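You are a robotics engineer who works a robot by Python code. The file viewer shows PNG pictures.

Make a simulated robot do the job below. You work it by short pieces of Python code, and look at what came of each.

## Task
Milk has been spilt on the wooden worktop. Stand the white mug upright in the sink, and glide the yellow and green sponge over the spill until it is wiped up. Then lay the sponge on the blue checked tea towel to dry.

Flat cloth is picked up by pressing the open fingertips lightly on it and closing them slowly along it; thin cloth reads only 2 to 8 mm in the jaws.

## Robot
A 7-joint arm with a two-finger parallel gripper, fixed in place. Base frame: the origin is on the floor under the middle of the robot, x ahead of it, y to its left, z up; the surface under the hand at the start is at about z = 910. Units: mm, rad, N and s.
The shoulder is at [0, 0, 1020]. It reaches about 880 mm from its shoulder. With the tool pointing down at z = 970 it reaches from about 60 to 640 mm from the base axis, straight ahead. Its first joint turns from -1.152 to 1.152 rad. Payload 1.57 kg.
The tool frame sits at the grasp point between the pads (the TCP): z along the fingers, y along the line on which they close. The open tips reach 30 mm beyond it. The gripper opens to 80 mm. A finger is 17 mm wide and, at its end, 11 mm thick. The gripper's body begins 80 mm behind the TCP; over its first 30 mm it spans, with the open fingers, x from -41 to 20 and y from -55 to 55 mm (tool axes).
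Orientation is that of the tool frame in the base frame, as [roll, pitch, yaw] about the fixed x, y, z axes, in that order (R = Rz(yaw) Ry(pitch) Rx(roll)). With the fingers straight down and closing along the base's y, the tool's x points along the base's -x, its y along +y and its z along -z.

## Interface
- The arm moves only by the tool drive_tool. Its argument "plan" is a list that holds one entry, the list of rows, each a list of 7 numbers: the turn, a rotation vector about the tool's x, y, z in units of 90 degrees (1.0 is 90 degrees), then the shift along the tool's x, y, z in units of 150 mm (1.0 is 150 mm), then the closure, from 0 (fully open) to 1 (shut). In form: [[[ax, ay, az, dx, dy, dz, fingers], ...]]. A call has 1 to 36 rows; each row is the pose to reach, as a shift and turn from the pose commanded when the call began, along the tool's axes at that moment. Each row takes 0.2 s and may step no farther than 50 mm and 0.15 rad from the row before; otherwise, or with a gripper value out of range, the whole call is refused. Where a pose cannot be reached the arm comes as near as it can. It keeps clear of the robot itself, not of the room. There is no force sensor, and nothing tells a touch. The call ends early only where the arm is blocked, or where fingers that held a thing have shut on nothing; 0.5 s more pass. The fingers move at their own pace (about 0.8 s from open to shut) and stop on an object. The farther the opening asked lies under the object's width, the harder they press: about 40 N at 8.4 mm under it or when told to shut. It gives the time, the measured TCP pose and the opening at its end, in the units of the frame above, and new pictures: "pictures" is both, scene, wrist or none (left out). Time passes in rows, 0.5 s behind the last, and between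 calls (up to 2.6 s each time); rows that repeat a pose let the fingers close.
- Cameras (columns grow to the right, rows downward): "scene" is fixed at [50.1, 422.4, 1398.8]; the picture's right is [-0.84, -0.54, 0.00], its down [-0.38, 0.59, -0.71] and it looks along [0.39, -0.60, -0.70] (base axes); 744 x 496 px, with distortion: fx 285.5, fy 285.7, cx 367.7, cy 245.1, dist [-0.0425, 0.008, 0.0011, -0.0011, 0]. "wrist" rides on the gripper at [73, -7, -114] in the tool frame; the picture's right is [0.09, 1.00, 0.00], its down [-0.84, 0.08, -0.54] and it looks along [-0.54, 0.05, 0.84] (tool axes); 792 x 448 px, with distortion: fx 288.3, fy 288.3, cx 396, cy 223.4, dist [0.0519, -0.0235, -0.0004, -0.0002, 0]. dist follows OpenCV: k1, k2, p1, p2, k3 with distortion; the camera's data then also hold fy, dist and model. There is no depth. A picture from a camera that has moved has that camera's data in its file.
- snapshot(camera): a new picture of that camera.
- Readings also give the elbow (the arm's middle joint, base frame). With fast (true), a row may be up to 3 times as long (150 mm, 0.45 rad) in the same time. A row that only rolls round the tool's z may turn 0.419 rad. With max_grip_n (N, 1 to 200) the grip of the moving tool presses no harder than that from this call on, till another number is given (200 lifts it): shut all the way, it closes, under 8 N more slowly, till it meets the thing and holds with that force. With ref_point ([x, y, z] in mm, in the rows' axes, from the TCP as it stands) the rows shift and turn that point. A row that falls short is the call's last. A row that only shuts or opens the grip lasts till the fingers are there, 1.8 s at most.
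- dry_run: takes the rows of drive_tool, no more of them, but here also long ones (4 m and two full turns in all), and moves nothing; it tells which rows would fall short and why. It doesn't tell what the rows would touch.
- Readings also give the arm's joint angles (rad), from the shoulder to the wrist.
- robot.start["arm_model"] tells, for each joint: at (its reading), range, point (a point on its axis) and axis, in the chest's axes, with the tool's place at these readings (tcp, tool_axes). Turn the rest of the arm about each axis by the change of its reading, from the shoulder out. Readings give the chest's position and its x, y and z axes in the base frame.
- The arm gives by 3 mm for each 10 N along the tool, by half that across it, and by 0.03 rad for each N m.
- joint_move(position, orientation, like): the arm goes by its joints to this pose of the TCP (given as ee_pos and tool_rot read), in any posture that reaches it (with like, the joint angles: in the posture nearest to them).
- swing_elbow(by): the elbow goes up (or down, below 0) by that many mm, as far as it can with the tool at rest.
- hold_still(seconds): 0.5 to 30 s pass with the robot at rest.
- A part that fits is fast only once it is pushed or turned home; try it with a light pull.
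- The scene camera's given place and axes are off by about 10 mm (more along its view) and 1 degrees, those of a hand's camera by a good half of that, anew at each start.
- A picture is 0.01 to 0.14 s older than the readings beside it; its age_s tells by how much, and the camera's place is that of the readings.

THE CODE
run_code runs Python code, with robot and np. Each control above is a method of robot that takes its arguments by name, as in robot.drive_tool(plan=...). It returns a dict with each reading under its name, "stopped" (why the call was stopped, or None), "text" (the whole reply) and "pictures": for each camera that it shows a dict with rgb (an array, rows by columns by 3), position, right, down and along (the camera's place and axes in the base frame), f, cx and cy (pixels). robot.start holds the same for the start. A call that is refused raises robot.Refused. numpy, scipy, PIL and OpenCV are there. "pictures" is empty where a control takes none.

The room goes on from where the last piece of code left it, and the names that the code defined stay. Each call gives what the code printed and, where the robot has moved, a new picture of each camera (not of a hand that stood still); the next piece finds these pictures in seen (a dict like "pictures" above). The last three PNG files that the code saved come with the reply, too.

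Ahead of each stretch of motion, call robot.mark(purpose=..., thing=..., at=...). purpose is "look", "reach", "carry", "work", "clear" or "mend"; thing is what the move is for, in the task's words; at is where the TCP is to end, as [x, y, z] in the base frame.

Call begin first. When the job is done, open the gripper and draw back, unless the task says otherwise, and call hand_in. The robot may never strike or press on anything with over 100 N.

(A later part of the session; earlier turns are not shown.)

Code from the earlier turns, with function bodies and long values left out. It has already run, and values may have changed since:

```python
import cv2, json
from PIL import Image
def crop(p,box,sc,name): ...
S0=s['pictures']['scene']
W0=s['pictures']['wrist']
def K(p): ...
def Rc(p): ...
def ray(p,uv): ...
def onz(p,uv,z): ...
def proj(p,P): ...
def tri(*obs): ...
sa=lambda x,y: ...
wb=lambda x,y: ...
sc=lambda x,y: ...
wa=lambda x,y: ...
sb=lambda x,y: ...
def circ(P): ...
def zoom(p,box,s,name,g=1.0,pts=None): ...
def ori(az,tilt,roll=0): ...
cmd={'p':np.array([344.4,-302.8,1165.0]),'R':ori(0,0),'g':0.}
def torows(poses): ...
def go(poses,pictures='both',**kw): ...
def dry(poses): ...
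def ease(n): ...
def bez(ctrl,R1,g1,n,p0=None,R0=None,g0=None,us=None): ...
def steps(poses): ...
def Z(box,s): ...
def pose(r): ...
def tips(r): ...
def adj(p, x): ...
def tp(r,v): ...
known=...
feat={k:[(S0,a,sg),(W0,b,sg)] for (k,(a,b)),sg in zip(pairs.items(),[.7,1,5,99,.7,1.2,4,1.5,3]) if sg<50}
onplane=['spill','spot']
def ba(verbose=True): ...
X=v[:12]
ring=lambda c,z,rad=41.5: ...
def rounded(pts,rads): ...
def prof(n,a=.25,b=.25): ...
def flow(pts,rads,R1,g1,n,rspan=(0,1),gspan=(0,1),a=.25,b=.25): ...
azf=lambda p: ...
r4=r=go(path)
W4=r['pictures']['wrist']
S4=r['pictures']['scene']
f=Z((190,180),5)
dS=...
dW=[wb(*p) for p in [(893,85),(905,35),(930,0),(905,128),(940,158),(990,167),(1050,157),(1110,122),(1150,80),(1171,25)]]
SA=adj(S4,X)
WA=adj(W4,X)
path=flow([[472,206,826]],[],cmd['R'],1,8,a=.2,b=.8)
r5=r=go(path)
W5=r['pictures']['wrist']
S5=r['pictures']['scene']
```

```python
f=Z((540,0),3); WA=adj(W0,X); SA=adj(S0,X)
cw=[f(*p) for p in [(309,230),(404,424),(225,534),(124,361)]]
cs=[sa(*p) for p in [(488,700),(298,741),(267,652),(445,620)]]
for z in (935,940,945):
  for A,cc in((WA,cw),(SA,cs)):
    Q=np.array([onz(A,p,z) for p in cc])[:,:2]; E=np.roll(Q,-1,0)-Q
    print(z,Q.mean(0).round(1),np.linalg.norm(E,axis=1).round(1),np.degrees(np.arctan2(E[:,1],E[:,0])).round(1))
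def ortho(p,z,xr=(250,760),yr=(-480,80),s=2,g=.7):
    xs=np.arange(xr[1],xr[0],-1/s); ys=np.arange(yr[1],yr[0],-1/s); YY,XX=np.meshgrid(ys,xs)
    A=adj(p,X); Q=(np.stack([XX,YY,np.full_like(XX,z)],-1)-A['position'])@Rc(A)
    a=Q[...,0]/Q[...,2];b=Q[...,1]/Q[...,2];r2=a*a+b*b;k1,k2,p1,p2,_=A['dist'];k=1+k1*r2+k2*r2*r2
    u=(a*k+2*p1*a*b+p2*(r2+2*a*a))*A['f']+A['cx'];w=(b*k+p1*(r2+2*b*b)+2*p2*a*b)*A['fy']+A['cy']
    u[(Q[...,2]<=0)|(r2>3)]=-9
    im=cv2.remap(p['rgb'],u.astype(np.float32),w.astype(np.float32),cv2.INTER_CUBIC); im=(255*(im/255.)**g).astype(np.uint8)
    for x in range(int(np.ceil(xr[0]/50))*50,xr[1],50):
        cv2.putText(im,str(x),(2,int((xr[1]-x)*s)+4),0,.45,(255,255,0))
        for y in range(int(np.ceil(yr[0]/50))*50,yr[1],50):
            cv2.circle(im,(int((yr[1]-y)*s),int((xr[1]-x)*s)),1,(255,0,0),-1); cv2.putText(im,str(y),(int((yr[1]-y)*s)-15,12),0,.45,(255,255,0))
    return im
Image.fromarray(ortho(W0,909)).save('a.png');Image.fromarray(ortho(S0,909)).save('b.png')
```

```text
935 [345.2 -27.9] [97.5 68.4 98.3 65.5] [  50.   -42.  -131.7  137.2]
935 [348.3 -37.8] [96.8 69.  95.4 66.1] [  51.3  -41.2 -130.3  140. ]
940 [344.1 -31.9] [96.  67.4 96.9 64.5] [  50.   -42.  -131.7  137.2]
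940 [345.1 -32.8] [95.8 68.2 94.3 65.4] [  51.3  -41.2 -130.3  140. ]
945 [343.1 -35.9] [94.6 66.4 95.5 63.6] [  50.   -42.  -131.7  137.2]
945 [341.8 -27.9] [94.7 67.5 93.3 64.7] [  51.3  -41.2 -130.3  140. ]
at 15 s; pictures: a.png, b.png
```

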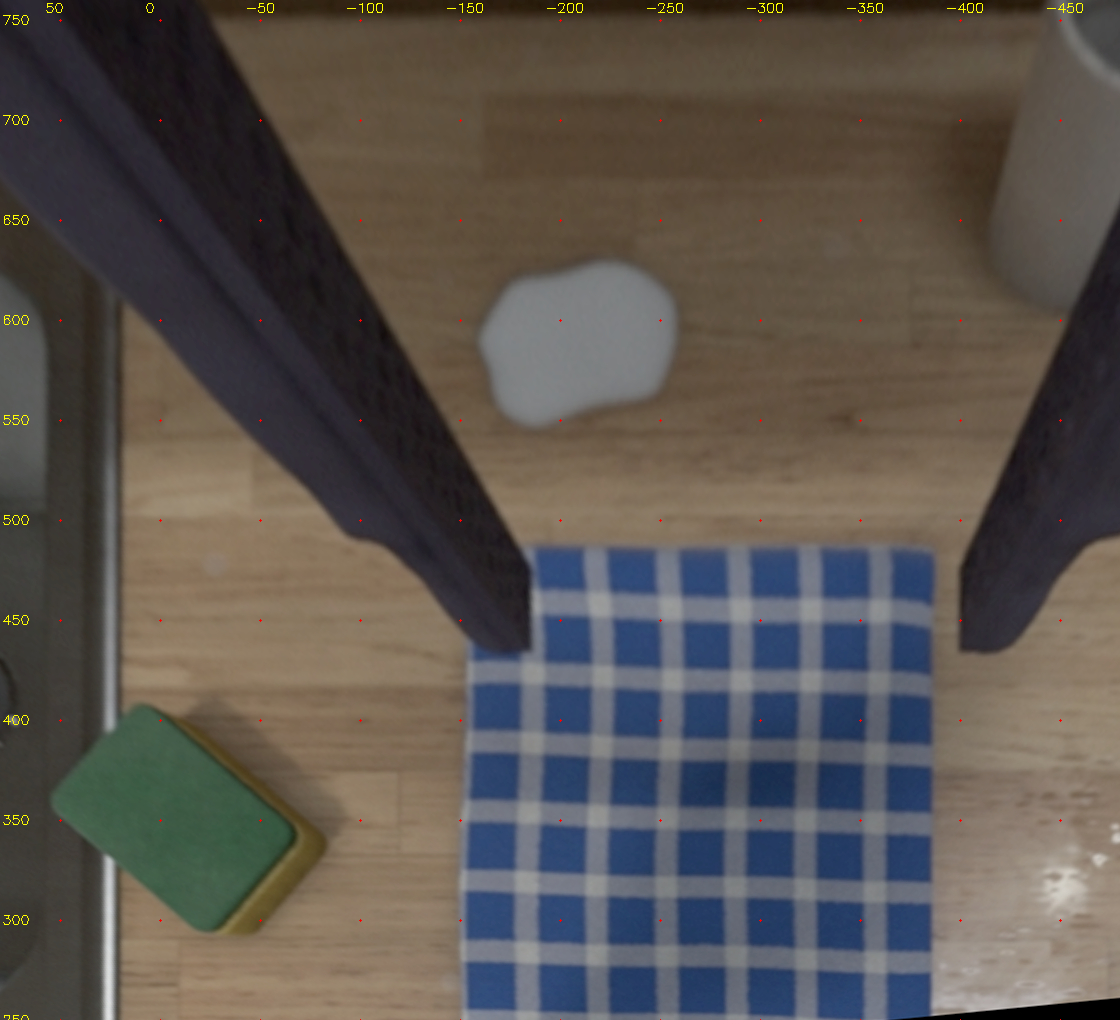

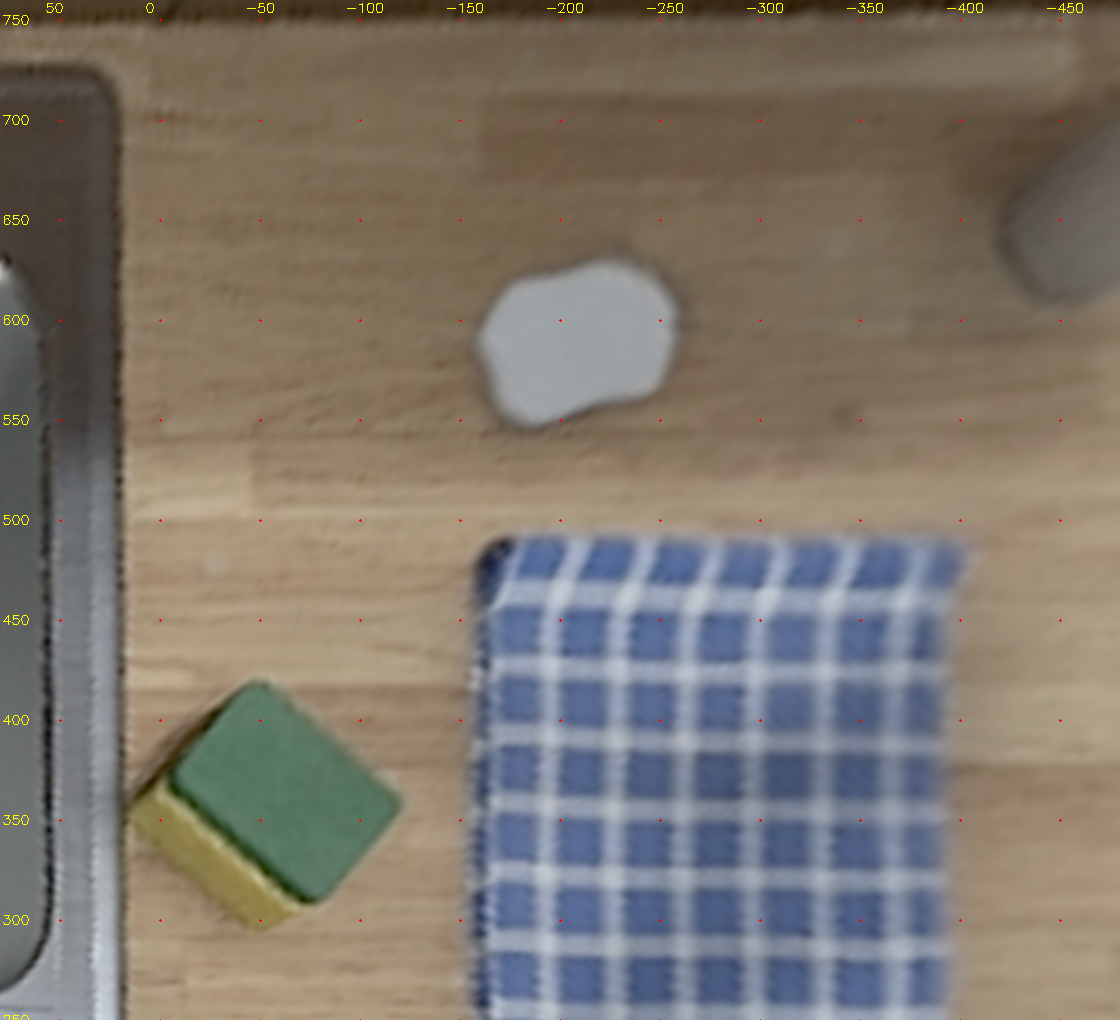

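```python
spc=np.array([344.5,-32.3]); saz=49.5; T=15
Rsp=ori(saz,T); hd=np.array([np.cos(np.radians(saz)),np.sin(np.radians(saz)),0])
Psp=np.r_[spc,949]-5*hd; Ppre=Psp-62*Rsp[:,2]
path=flow([[405,177,1035],Ppre+[-4,-4,30],Ppre],[(95,110),(45,25)],Rsp,0,19,a=.35,b=.3)
us=prof(19,.35,.3); sm=lambda u,a,b:(lambda w:w*w*(3-2*w))(np.clip((u-a)/(b-a),0,1))
path=[(p,ori(azf(p)+(saz-azf(Ppre))*sm(u,.3,.98),45+(T-45)*sm(u,.06,.6)),.5*(1-sm(u,.18,.6))) for (p,_,_),u in zip(path,us)]
steps(path); dry(path)
for p,R,g in path: print(p.round(),(p+R@[0,0,30]).round(),(p+R@[85,-7,-125]).round(),round(g,2))
```

```text
19 rows; max step 31.1 0.10775390931020544
every row is in reach
[471. 206. 829.] [490. 214. 808.] [338. 140. 858.] 0.5
[468. 204. 840.] [487. 213. 818.] [334. 138. 868.] 0.5
[462. 202. 856.] [482. 210. 835.] [329. 136. 884.] 0.5
[455. 199. 878.] [475. 207. 856.] [323. 133. 909.] 0.5
[447. 195. 903.] [465. 203. 881.] [316. 130. 941.] 0.5
[438. 191. 931.] [455. 199. 907.] [310. 128. 981.] 0.47
[429. 187. 960.] [443. 193. 935.] [ 306.  125. 1023.] 0.38
[418. 176. 987.] [429. 182. 960.] [ 303.  114. 1064.] 0.26
[ 406.  158. 1010.] [415. 163. 981.] [ 301.   92. 1097.] 0.14
[ 393.  134. 1025.] [401. 139. 996.] [ 299.   64. 1120.] 0.04
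[ 382.  107. 1033.] [ 388.  112. 1004.] [ 296.   30. 1132.] 0.0
[ 371.   78. 1037.] [ 377.   83. 1008.] [ 293.   -6. 1135.] 0.0
[ 361.   48. 1037.] [ 366.   54. 1008.] [ 289.  -41. 1136.] 0.0
[ 351.   19. 1038.] [ 356.   25. 1009.] [ 284.  -74. 1136.] 0.0
[ 342.   -9. 1038.] [ 347.   -3. 1009.] [ 276. -103. 1137.] 0.0
[ 334.  -33. 1036.] [ 339.  -27. 1007.] [ 267. -126. 1135.] 0.0
[ 330.  -48. 1025.] [335. -42. 996.] [ 261. -139. 1124.] 0.0
[ 330.  -49. 1013.] [335. -43. 984.] [ 261. -140. 1112.] 0.0
[ 331.  -48. 1009.] [336. -42. 980.] [ 262. -140. 1108.] 0.0
at 15 s; pictures: scene, wrist
```

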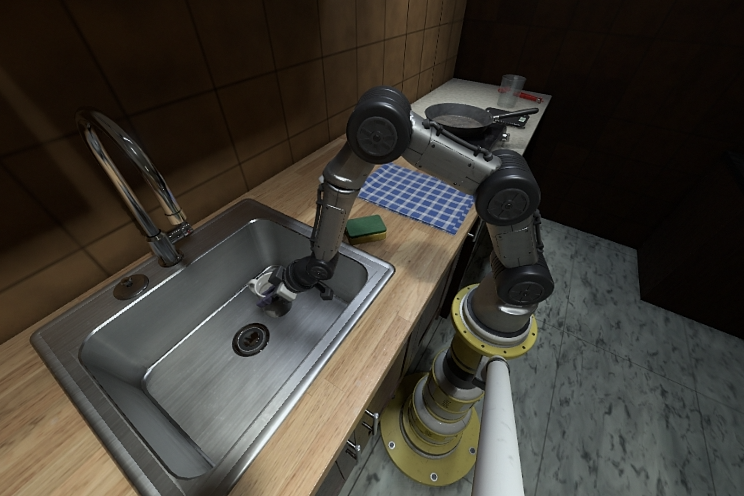

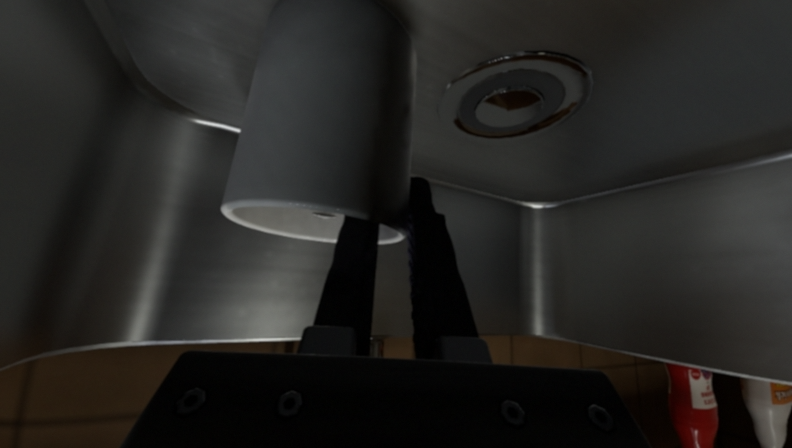

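```python
P1=np.array([454,198,885.])
robot.mark(purpose='clear',thing='white mug',at=P1.tolist())
pa=[(cmd['p'],cmd['R'],.5)]+[(p,ori(azf(p),45),.5) for p,_,_ in flow([P1],[],cmd['R'],.5,5,a=.5,b=.3)]
r6=r=go(pa)
assert r['stopped'] is None and r['gripper_width']>35
robot.mark(purpose='reach',thing='yellow and green sponge',at=Psp.tolist())
n=16; us=prof(n,.3,.35)
path=bez([[420,183,1010],[400,175,1040],Ppre+[0,5,40],Ppre],Rsp,0,n,us=us)
path=[(p,ori(azf(p)+(saz-azf(Ppre))*sm(u,.2,1),45+(T-45)*sm(u,-.02,.5)),.5*(1-sm(u,0,.5))) for (p,_,_),u in zip(path,us)]
steps(path)
for p,R,g in path:
    t=p+R@[0,-51,30]; assert t[1]>110 or t[2]>965,t
r7=r=go(path); W7=r['pictures']['wrist']; S7=r['pictures']['scene']
def box(c,az,z,L=95,Wd=66):
    h=np.array([np.cos(np.radians(az)),np.sin(np.radians(az))]);k=np.array([-h[1],h[0]]);t=np.linspace(-1,1,9)
    return np.array([[*(c+a*L/2*h+b*Wd/2*k),z] for a,b in [(u,sg) for u in t for sg in(-1,1)]+[(sg,u) for u in t for sg in(-1,1)]])
zoom(W7,(100,0,600,300),3,'a.png',.7,proj(adj(W7,X),box(spc,saz,940)))
zoom(S7,(220,170,420,350),5,'b.png',.8)
```

```text
t 17.1 pos [453.7, 197.6, 884.1] err [-0.3 -0.4 -0.9] rot err [ 0.005 -0.004 -0.003] w 39.7 stopped None q [-0.412, 0.304, 0.51, 1.972, 0.002, -0.431, 0.002]
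16 rows; max step 35.0 0.12285245093215548
t 20.7 pos [331.2, -48.0, 1009.7] err [0.4 0.3 0.8] rot err [-0.002  0.002 -0.001] w 77.9 stopped None q [0.302, -0.028, 0.243, 2.021, 0.326, 0.827, -1.374]
at 21 s; pictures: scene, wrist, a.png, b.png
```

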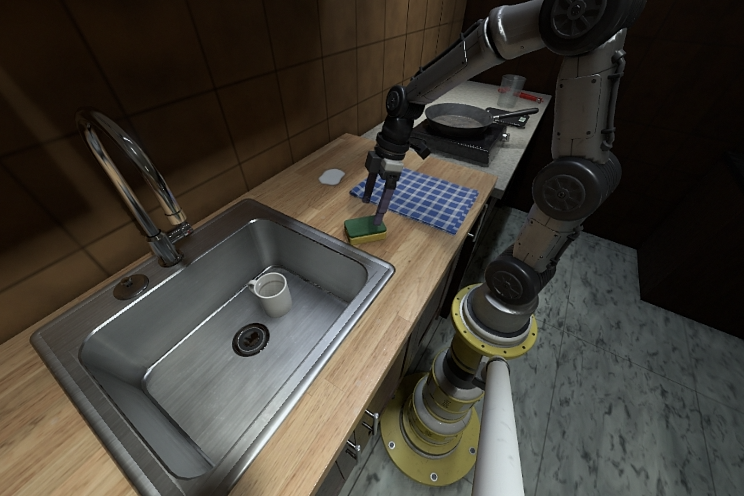

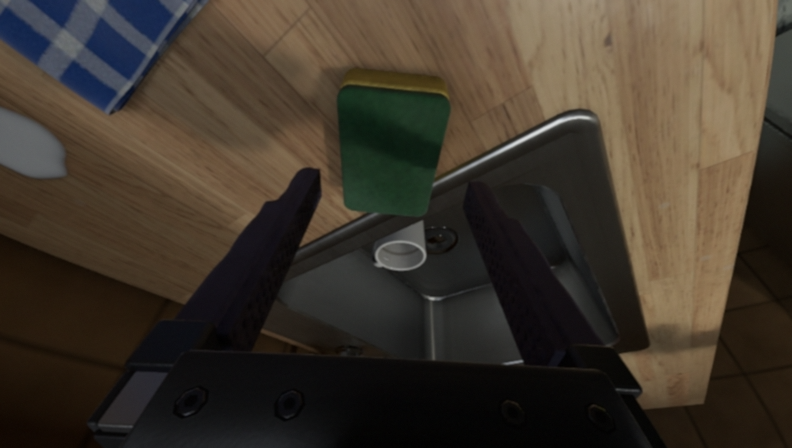

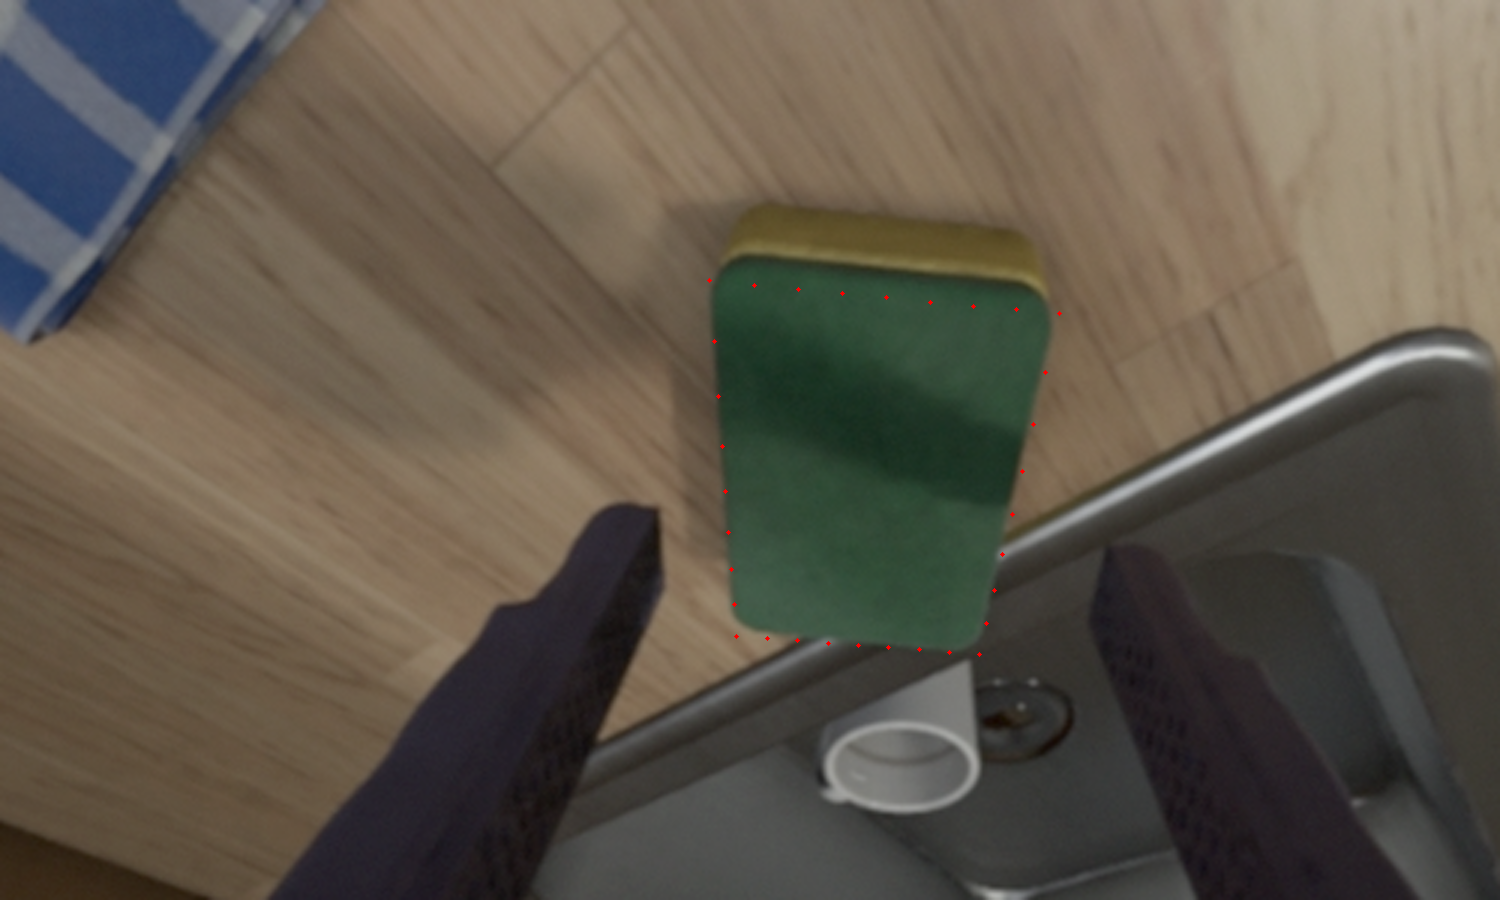

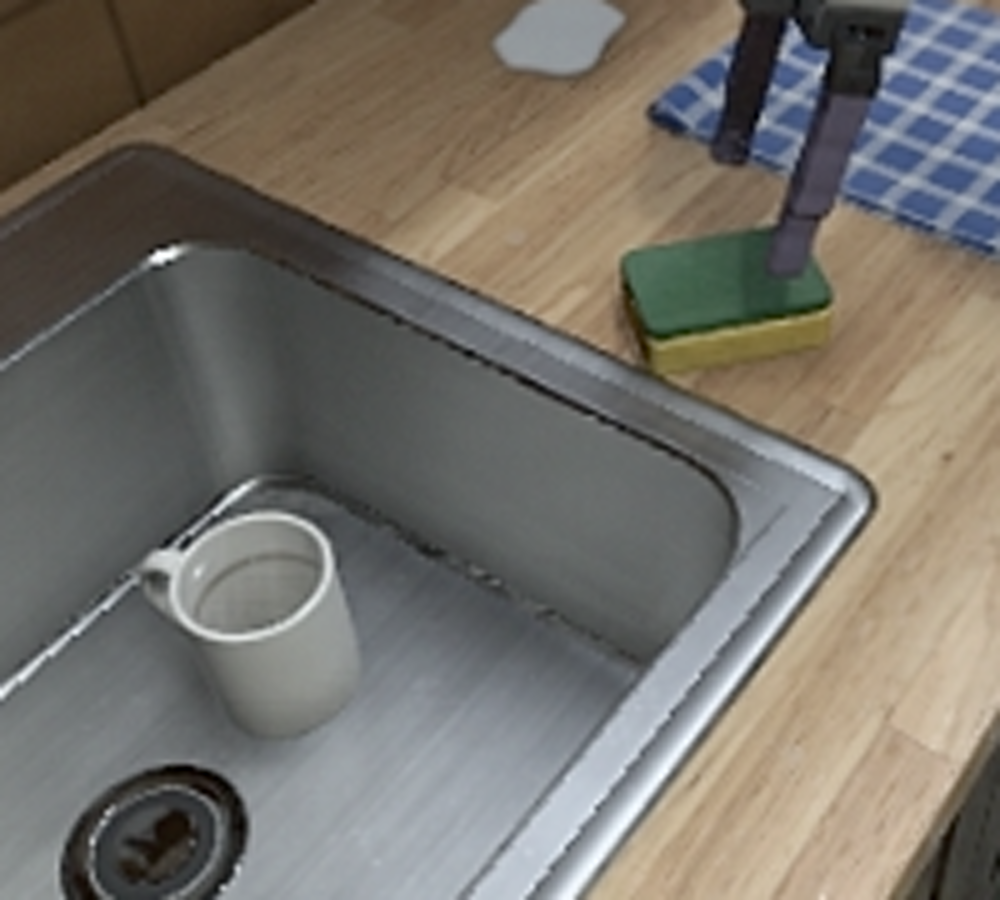

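```python
f7=Z((100,0),3); fs=Z((220,170),5); f0=Z((540,0),3); f4=Z((235,250),14)
known+= [(S7,fs(787,278),tp(r7,[0,50,30]),.7),(S7,fs(729,165),tp(r7,[0,-39,30]),.7),(S4,f4(252,615),tp(r4,[0,17,30]),.8)]
feat['j1']=[(W7,f7(495,168),.7),(W0,wb(1070,287),1)]; feat['j2']=[(W7,f7(632,27),1),(W0,wb(1088,220),1)]
feat['j3']=[(W7,f7(1295,260),1),(W0,f0(408,101),1)]
feat['knot']=[(W7,(608.5,40),1.5),(S7,fs(947,457),.7)]
feat['towel far L']=[(W7,f7(25,343),1.5),(S0,sa(300,510),1)]
onplane+=['j1','j2','j3','knot']
v=ba(); X=v[:12]
WA=adj(W7,X)
for z in (936,940,944):
    Q=np.array([onz(WA,f7(*p),z) for p in [(1058,289),(979,654),(734,628),(708,256)]])[:,:2]; E=np.roll(Q,-1,0)-Q
    print(z,Q.mean(0).round(1),np.linalg.norm(E,axis=1).round(1),np.degrees(np.arctan2(E[:,1],E[:,0])).round(1),'near edge',((Q[0]+Q[3])/2)@hd[:2])
print('bottom near edge',onz(WA,f7(890,216),v[12]+2)@hd)
Image.fromarray(np.hstack([ortho(p,v[12],(180,640),(-240,60)) for p in (W7,W0,S0)])).save('a.png')
```

```text
cams [ 0.005  0.005 -0.007  3.153 -3.953  5.269 -0.008  0.     0.001  2.17   0.741  0.433]
zt,zr,rad,c0,c1 [ 909.518 1003.783   41.305  641.084 -452.784  651.494 -389.197] [1.628 1.786 0.732 3.138 2.952 2.717 1.887] cost 18.368606235750043
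spill [ 587.2 -209.9  909.4] [2.7 2.1 1.7]
towel far R [ 478.4 -384.3  920.3] [3.6 2.7 5.4]
towel far L [ 483.3 -160.1  919.9] [4.7 2.  4.1]
sponge top [340.7 -36.5 938.1] [1.6 2.  2.3]
drain [472.2 285.4 736.5] [3.3 3.5 4.3]
sink corner [225.7  23.1 913.1] [3.5 6.8 7.4]
plug [670.6 380.7 927.7] [4.5 3.7 3.8]
tapbase [678.5 286.9 911.7] [7. 6. 6.]
corner [ 734.4 -489.5  923.7] [32.3 41.6 22.4]
spot [478.1 -29.5 909.6] [1.9 1.7 1.7]
j1 [ 373.5 -122.5  909.6] [1.6 1.1 1.8]
j2 [ 333.8 -122.6  909.4] [1.4 1.  1.8]
j3 [249.3 -13.9 909.5] [1.2 1.2 1.8]
knot [207.3 -14.7 909.6] [1.3 1.3 1.6]
936 [346.  -32.7] [101.   67.4  97.8  65.4] [  50.5  -42.9 -130.6  139.8] near edge 150.16999417605865
940 [344.2 -35. ] [98.5 65.7 95.4 63.8] [  50.5  -42.9 -130.6  139.8] near edge 148.41603433438033
944 [342.3 -37.3] [96.  64.1 93.  62.2] [  50.5  -42.9 -130.6  139.8] near edge 146.66207449270206
bottom near edge 149.42605059128277
at 21 s; pictures: a.png
```

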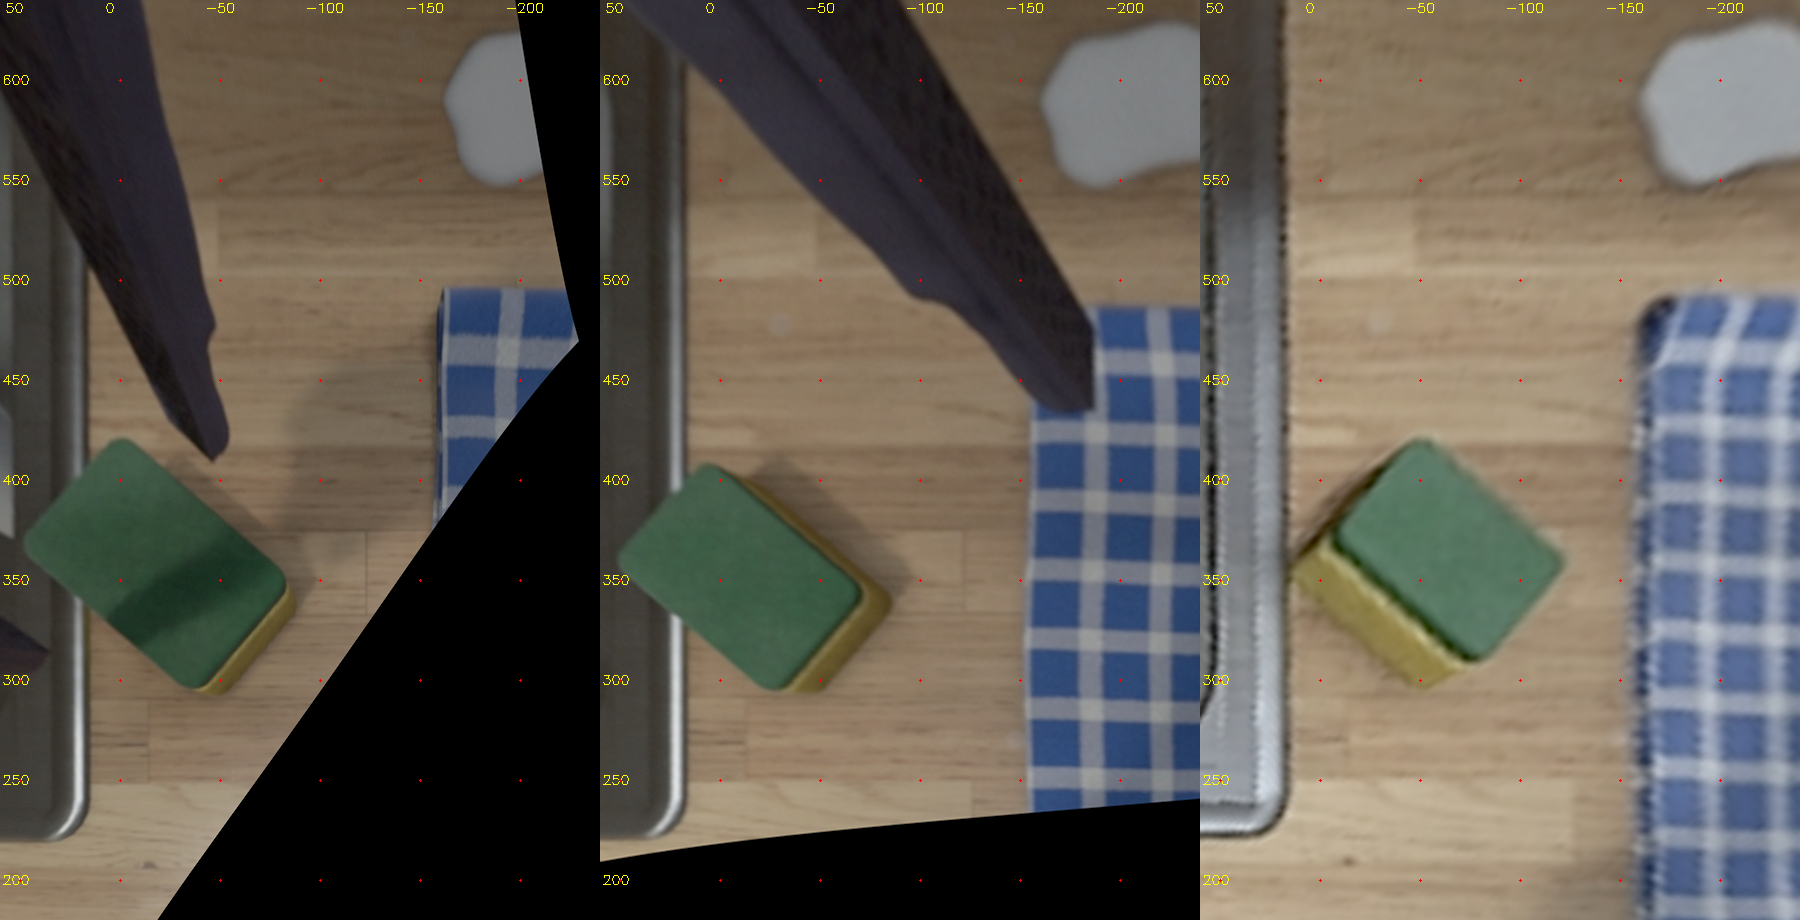

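```python
spc=np.array([344.3,-34.4]); Psp=np.r_[spc,950]-5*hd
path=flow([Psp],[],Rsp,0,6,a=.35,b=.6)+[(Psp,Rsp,0.),(Psp,Rsp,1.)]
path.pop(-2)
r8=r=go(path,max_grip_n=18); W8=r['pictures']['wrist']; S8=r['pictures']['scene']
zoom(W8,(200,30,600,330),3,'a.png',.7,proj(adj(W8,X),box(spc,saz,939.5,97,65)))
zoom(S8,(320,170,420,270),9,'b.png',.8)
```

```text
t 25.9 pos [342.0, -38.8, 950.0] err [ 0.9 -0.6  0. ] rot err [ 0.003  0.003 -0.004] w 31.5 stopped None q [0.265, 0.044, 0.344, 2.042, 0.405, 0.641, -1.442]
at 26 s; pictures: scene, wrist, a.png, b.png
```

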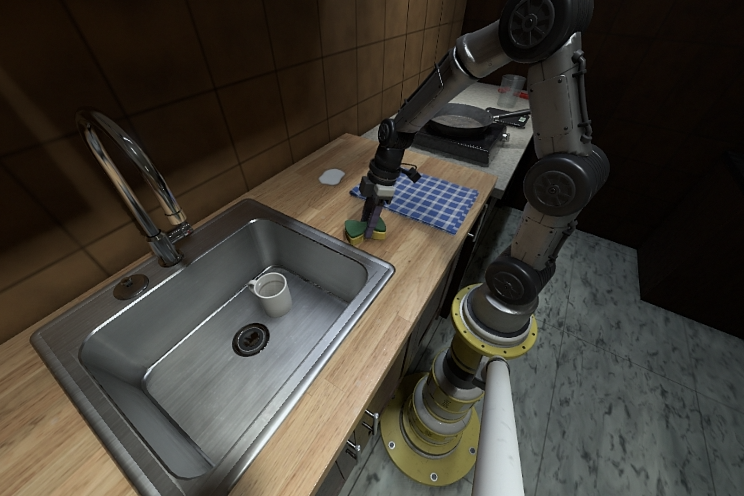

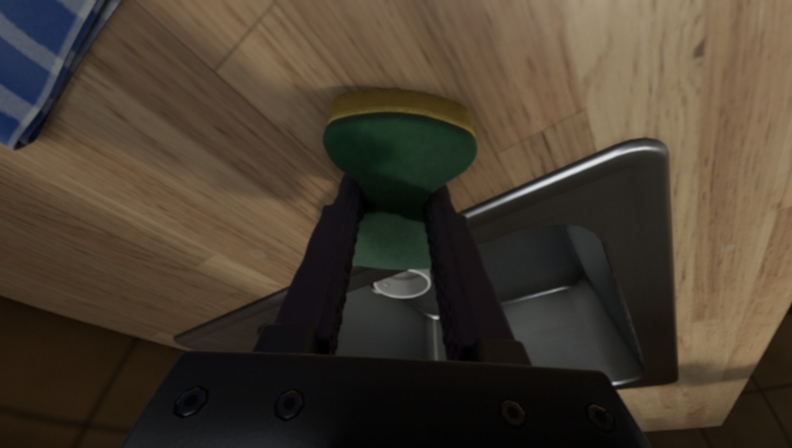

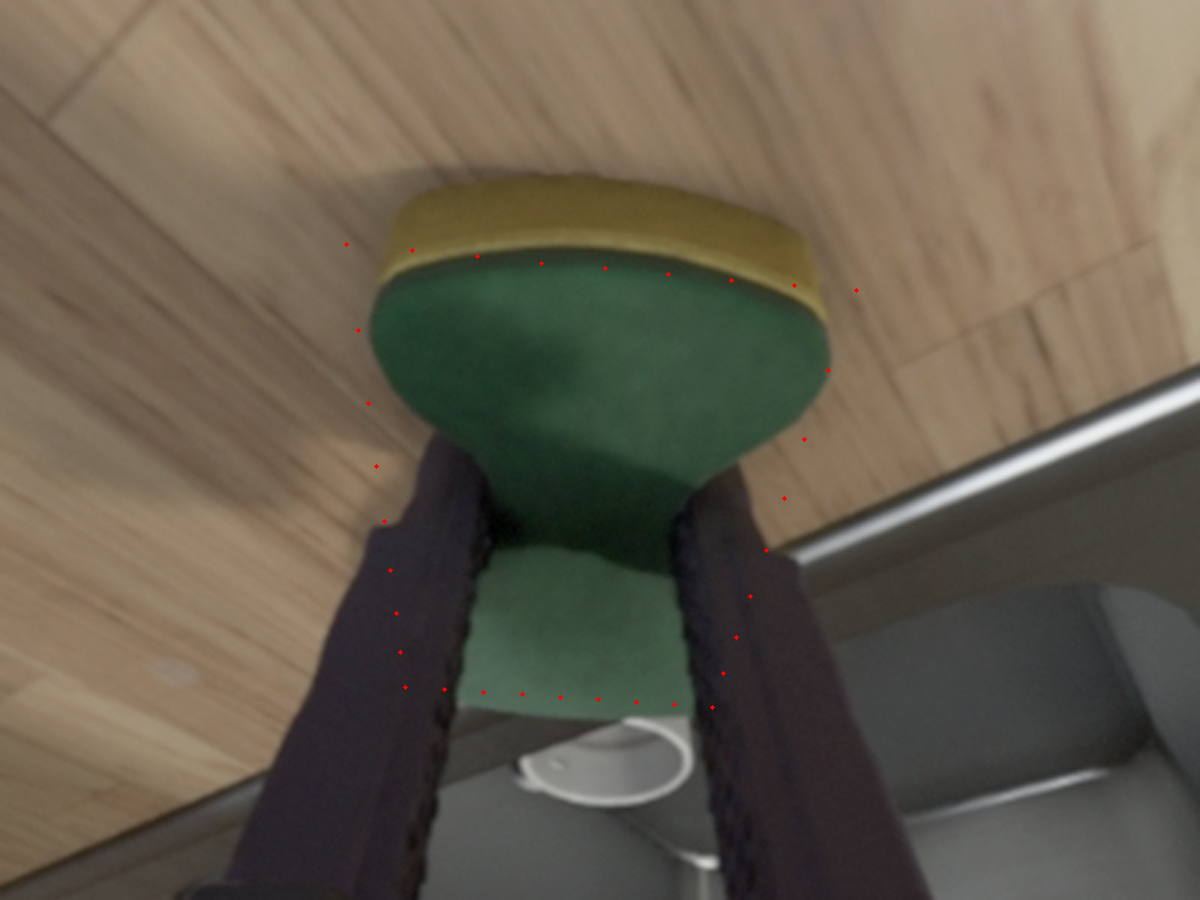

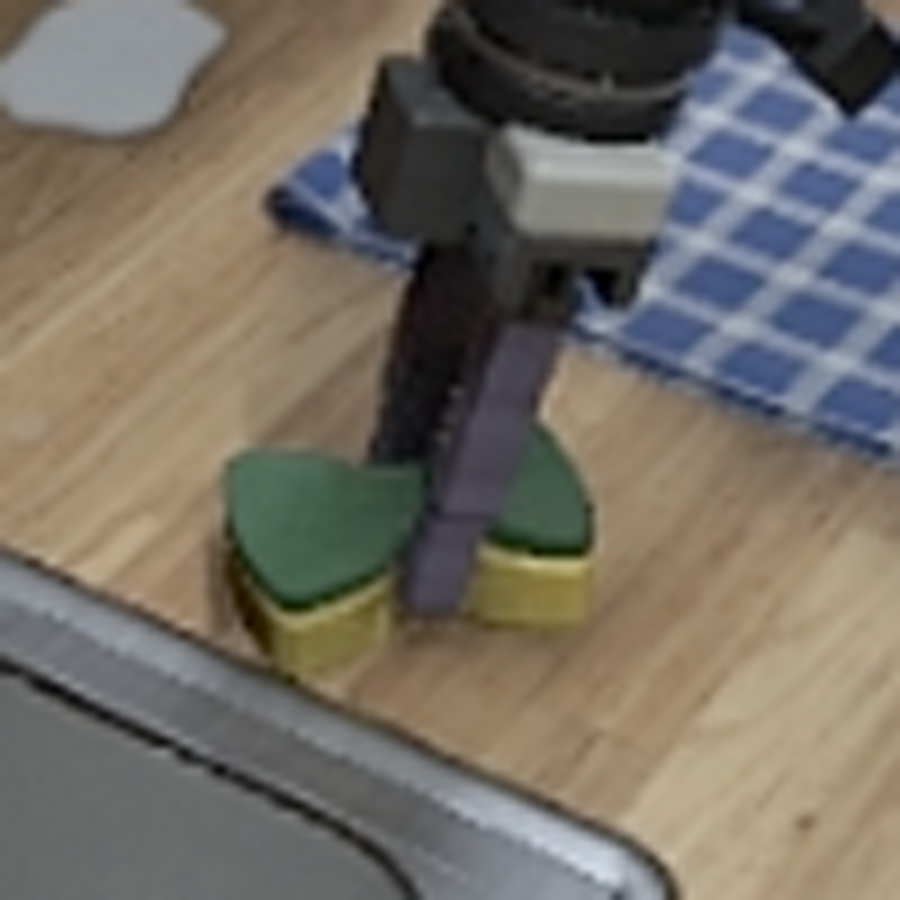

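```python
Rw=ori(0,T); Pw=np.array([577,-118,947.])
robot.mark(purpose='carry',thing='yellow and green sponge',at=Pw.tolist())
path=flow([Psp+[4,-4,45],Pw+[-4,0,48],Pw],[(35,60),(60,35)],Rw,.42,17,rspan=(.07,.9),a=.3,b=.45)
path=[(p,R,.42) for p,R,g in path]; steps(path); print([p[0].round().tolist() for p in path])
r9=r=go(path); W9=r['pictures']['wrist']; S9=r['pictures']['scene']
zoom(W9,(100,30,600,330),3,'a.png',.7)
zoom(S9,(260,130,380,230),9,'b.png',.7)
```

```text
17 rows; max step 24.6 0.08416735121911999
[[341.0, -39.0, 954.0], [343.0, -40.0, 965.0], [350.0, -43.0, 979.0], [367.0, -49.0, 990.0], [389.0, -57.0, 995.0], [413.0, -65.0, 995.0], [436.0, -72.0, 995.0], [459.0, -80.0, 995.0], [483.0, -88.0, 995.0], [506.0, -96.0, 995.0], [528.0, -103.0, 995.0], [549.0, -110.0, 991.0], [566.0, -115.0, 982.0], [574.0, -118.0, 969.0], [576.0, -118.0, 957.0], [577.0, -118.0, 949.0], [577.0, -118.0, 947.0]]
t 29.5 pos [577.9, -118.8, 949.3] err [ 0.9 -0.8  2.3] rot err [-0.001  0.003 -0.002] w 47.6 stopped None q [0.223, 0.658, 0.136, 1.272, 0.079, 0.822, -0.269]
at 30 s; pictures: scene, wrist, a.png, b.png
```

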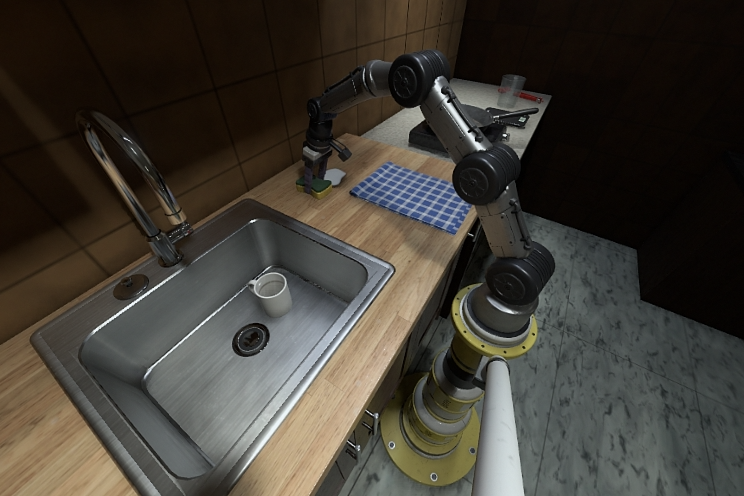

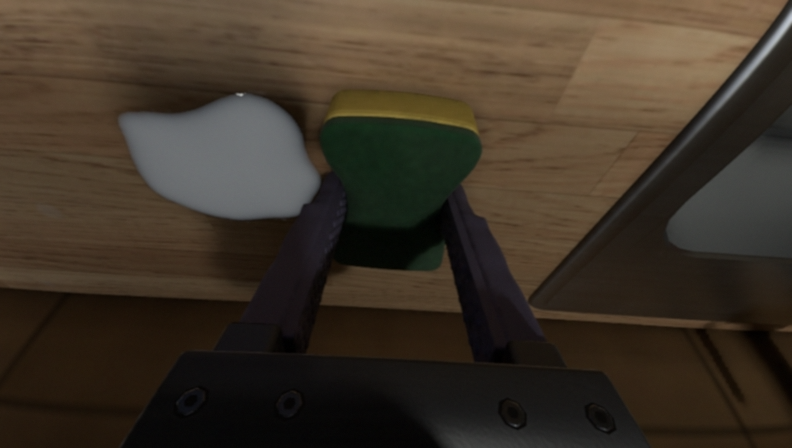

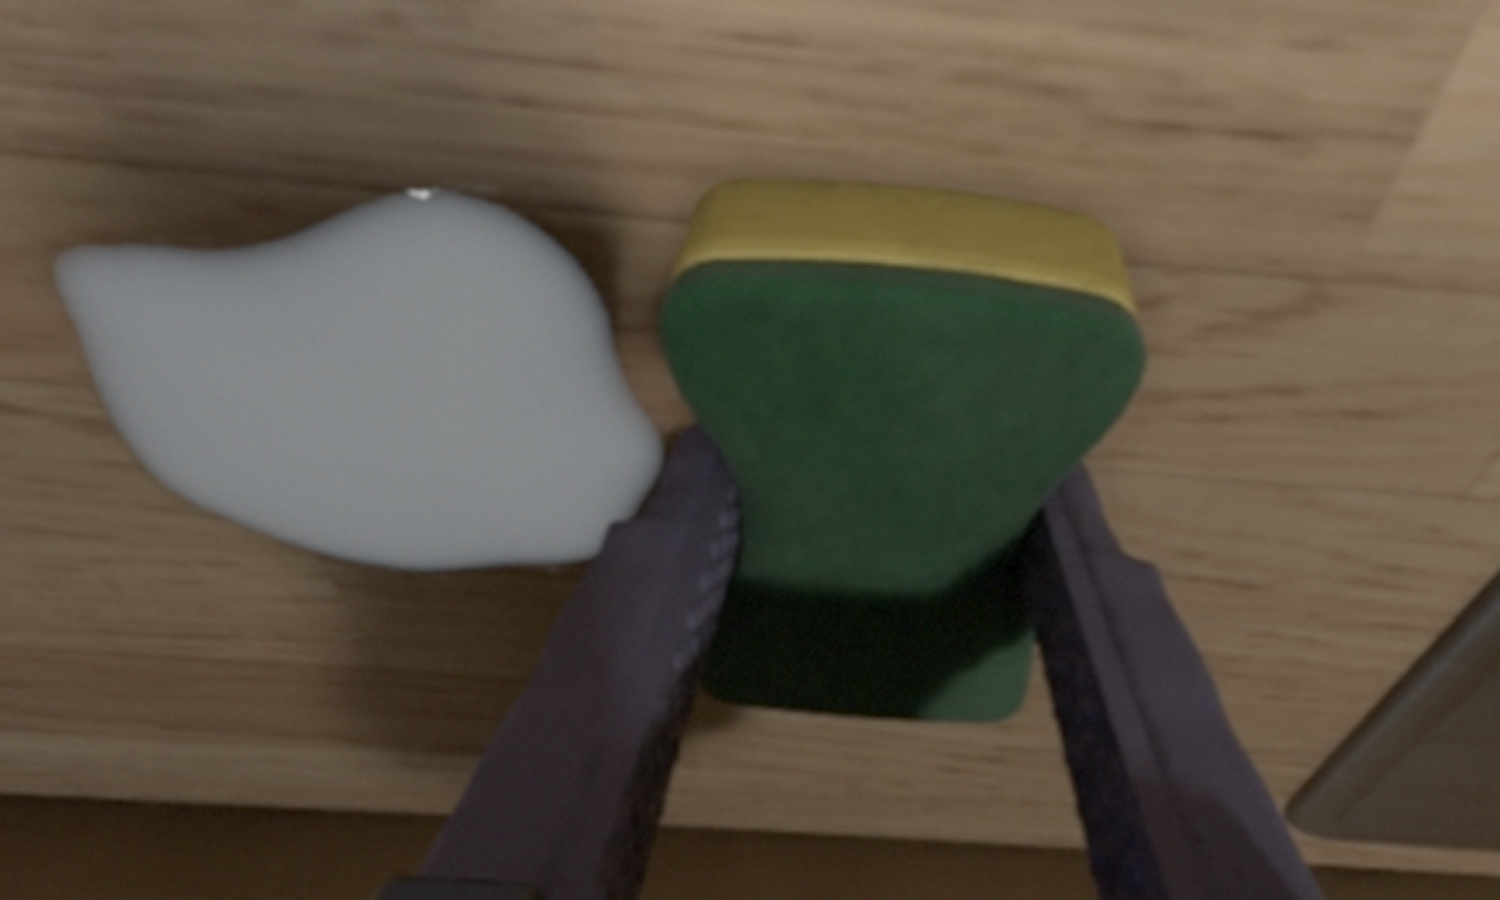

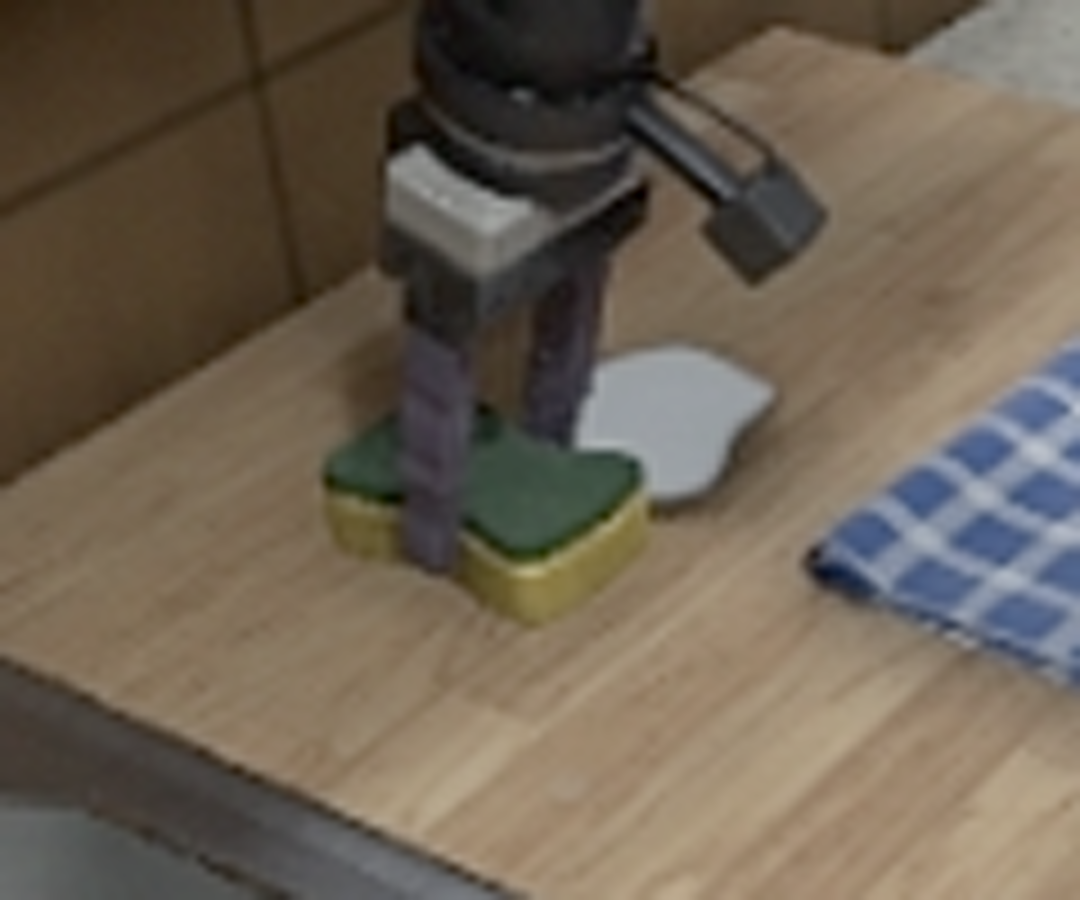

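```python
Pe=np.array([589,-303,947.])
robot.mark(purpose='work',thing='spill',at=Pe.tolist())
path=flow([[578,-170,947],[589,-235,947],Pe],[20,20],Rw,.42,17,a=.2,b=.2); steps(path)
r10=r=go(path); W10=r['pictures']['wrist']; S10=r['pictures']['scene']
zoom(W10,(250,30,792,330),3,'a.png',.7)
Image.fromarray(np.vstack([ortho(p,909.5,(490,690),(-380,-60),3) for p in (W9,W10)])).save('b.png')
zoom(S10,(280,130,400,230),9,'c.png',.7)
```

```text
17 rows; max step 12.8 5.4565402926283985e-17
t 33.4 pos [589.6, -303.5, 947.2] err [ 0.6 -0.5  0.2] rot err [ 0.001 -0.003  0.002] w 47.8 stopped None q [0.518, 0.972, 0.007, 0.834, 0.143, 1.1, -0.569]
at 33 s; pictures: scene, wrist, a.png, b.png, c.png
```

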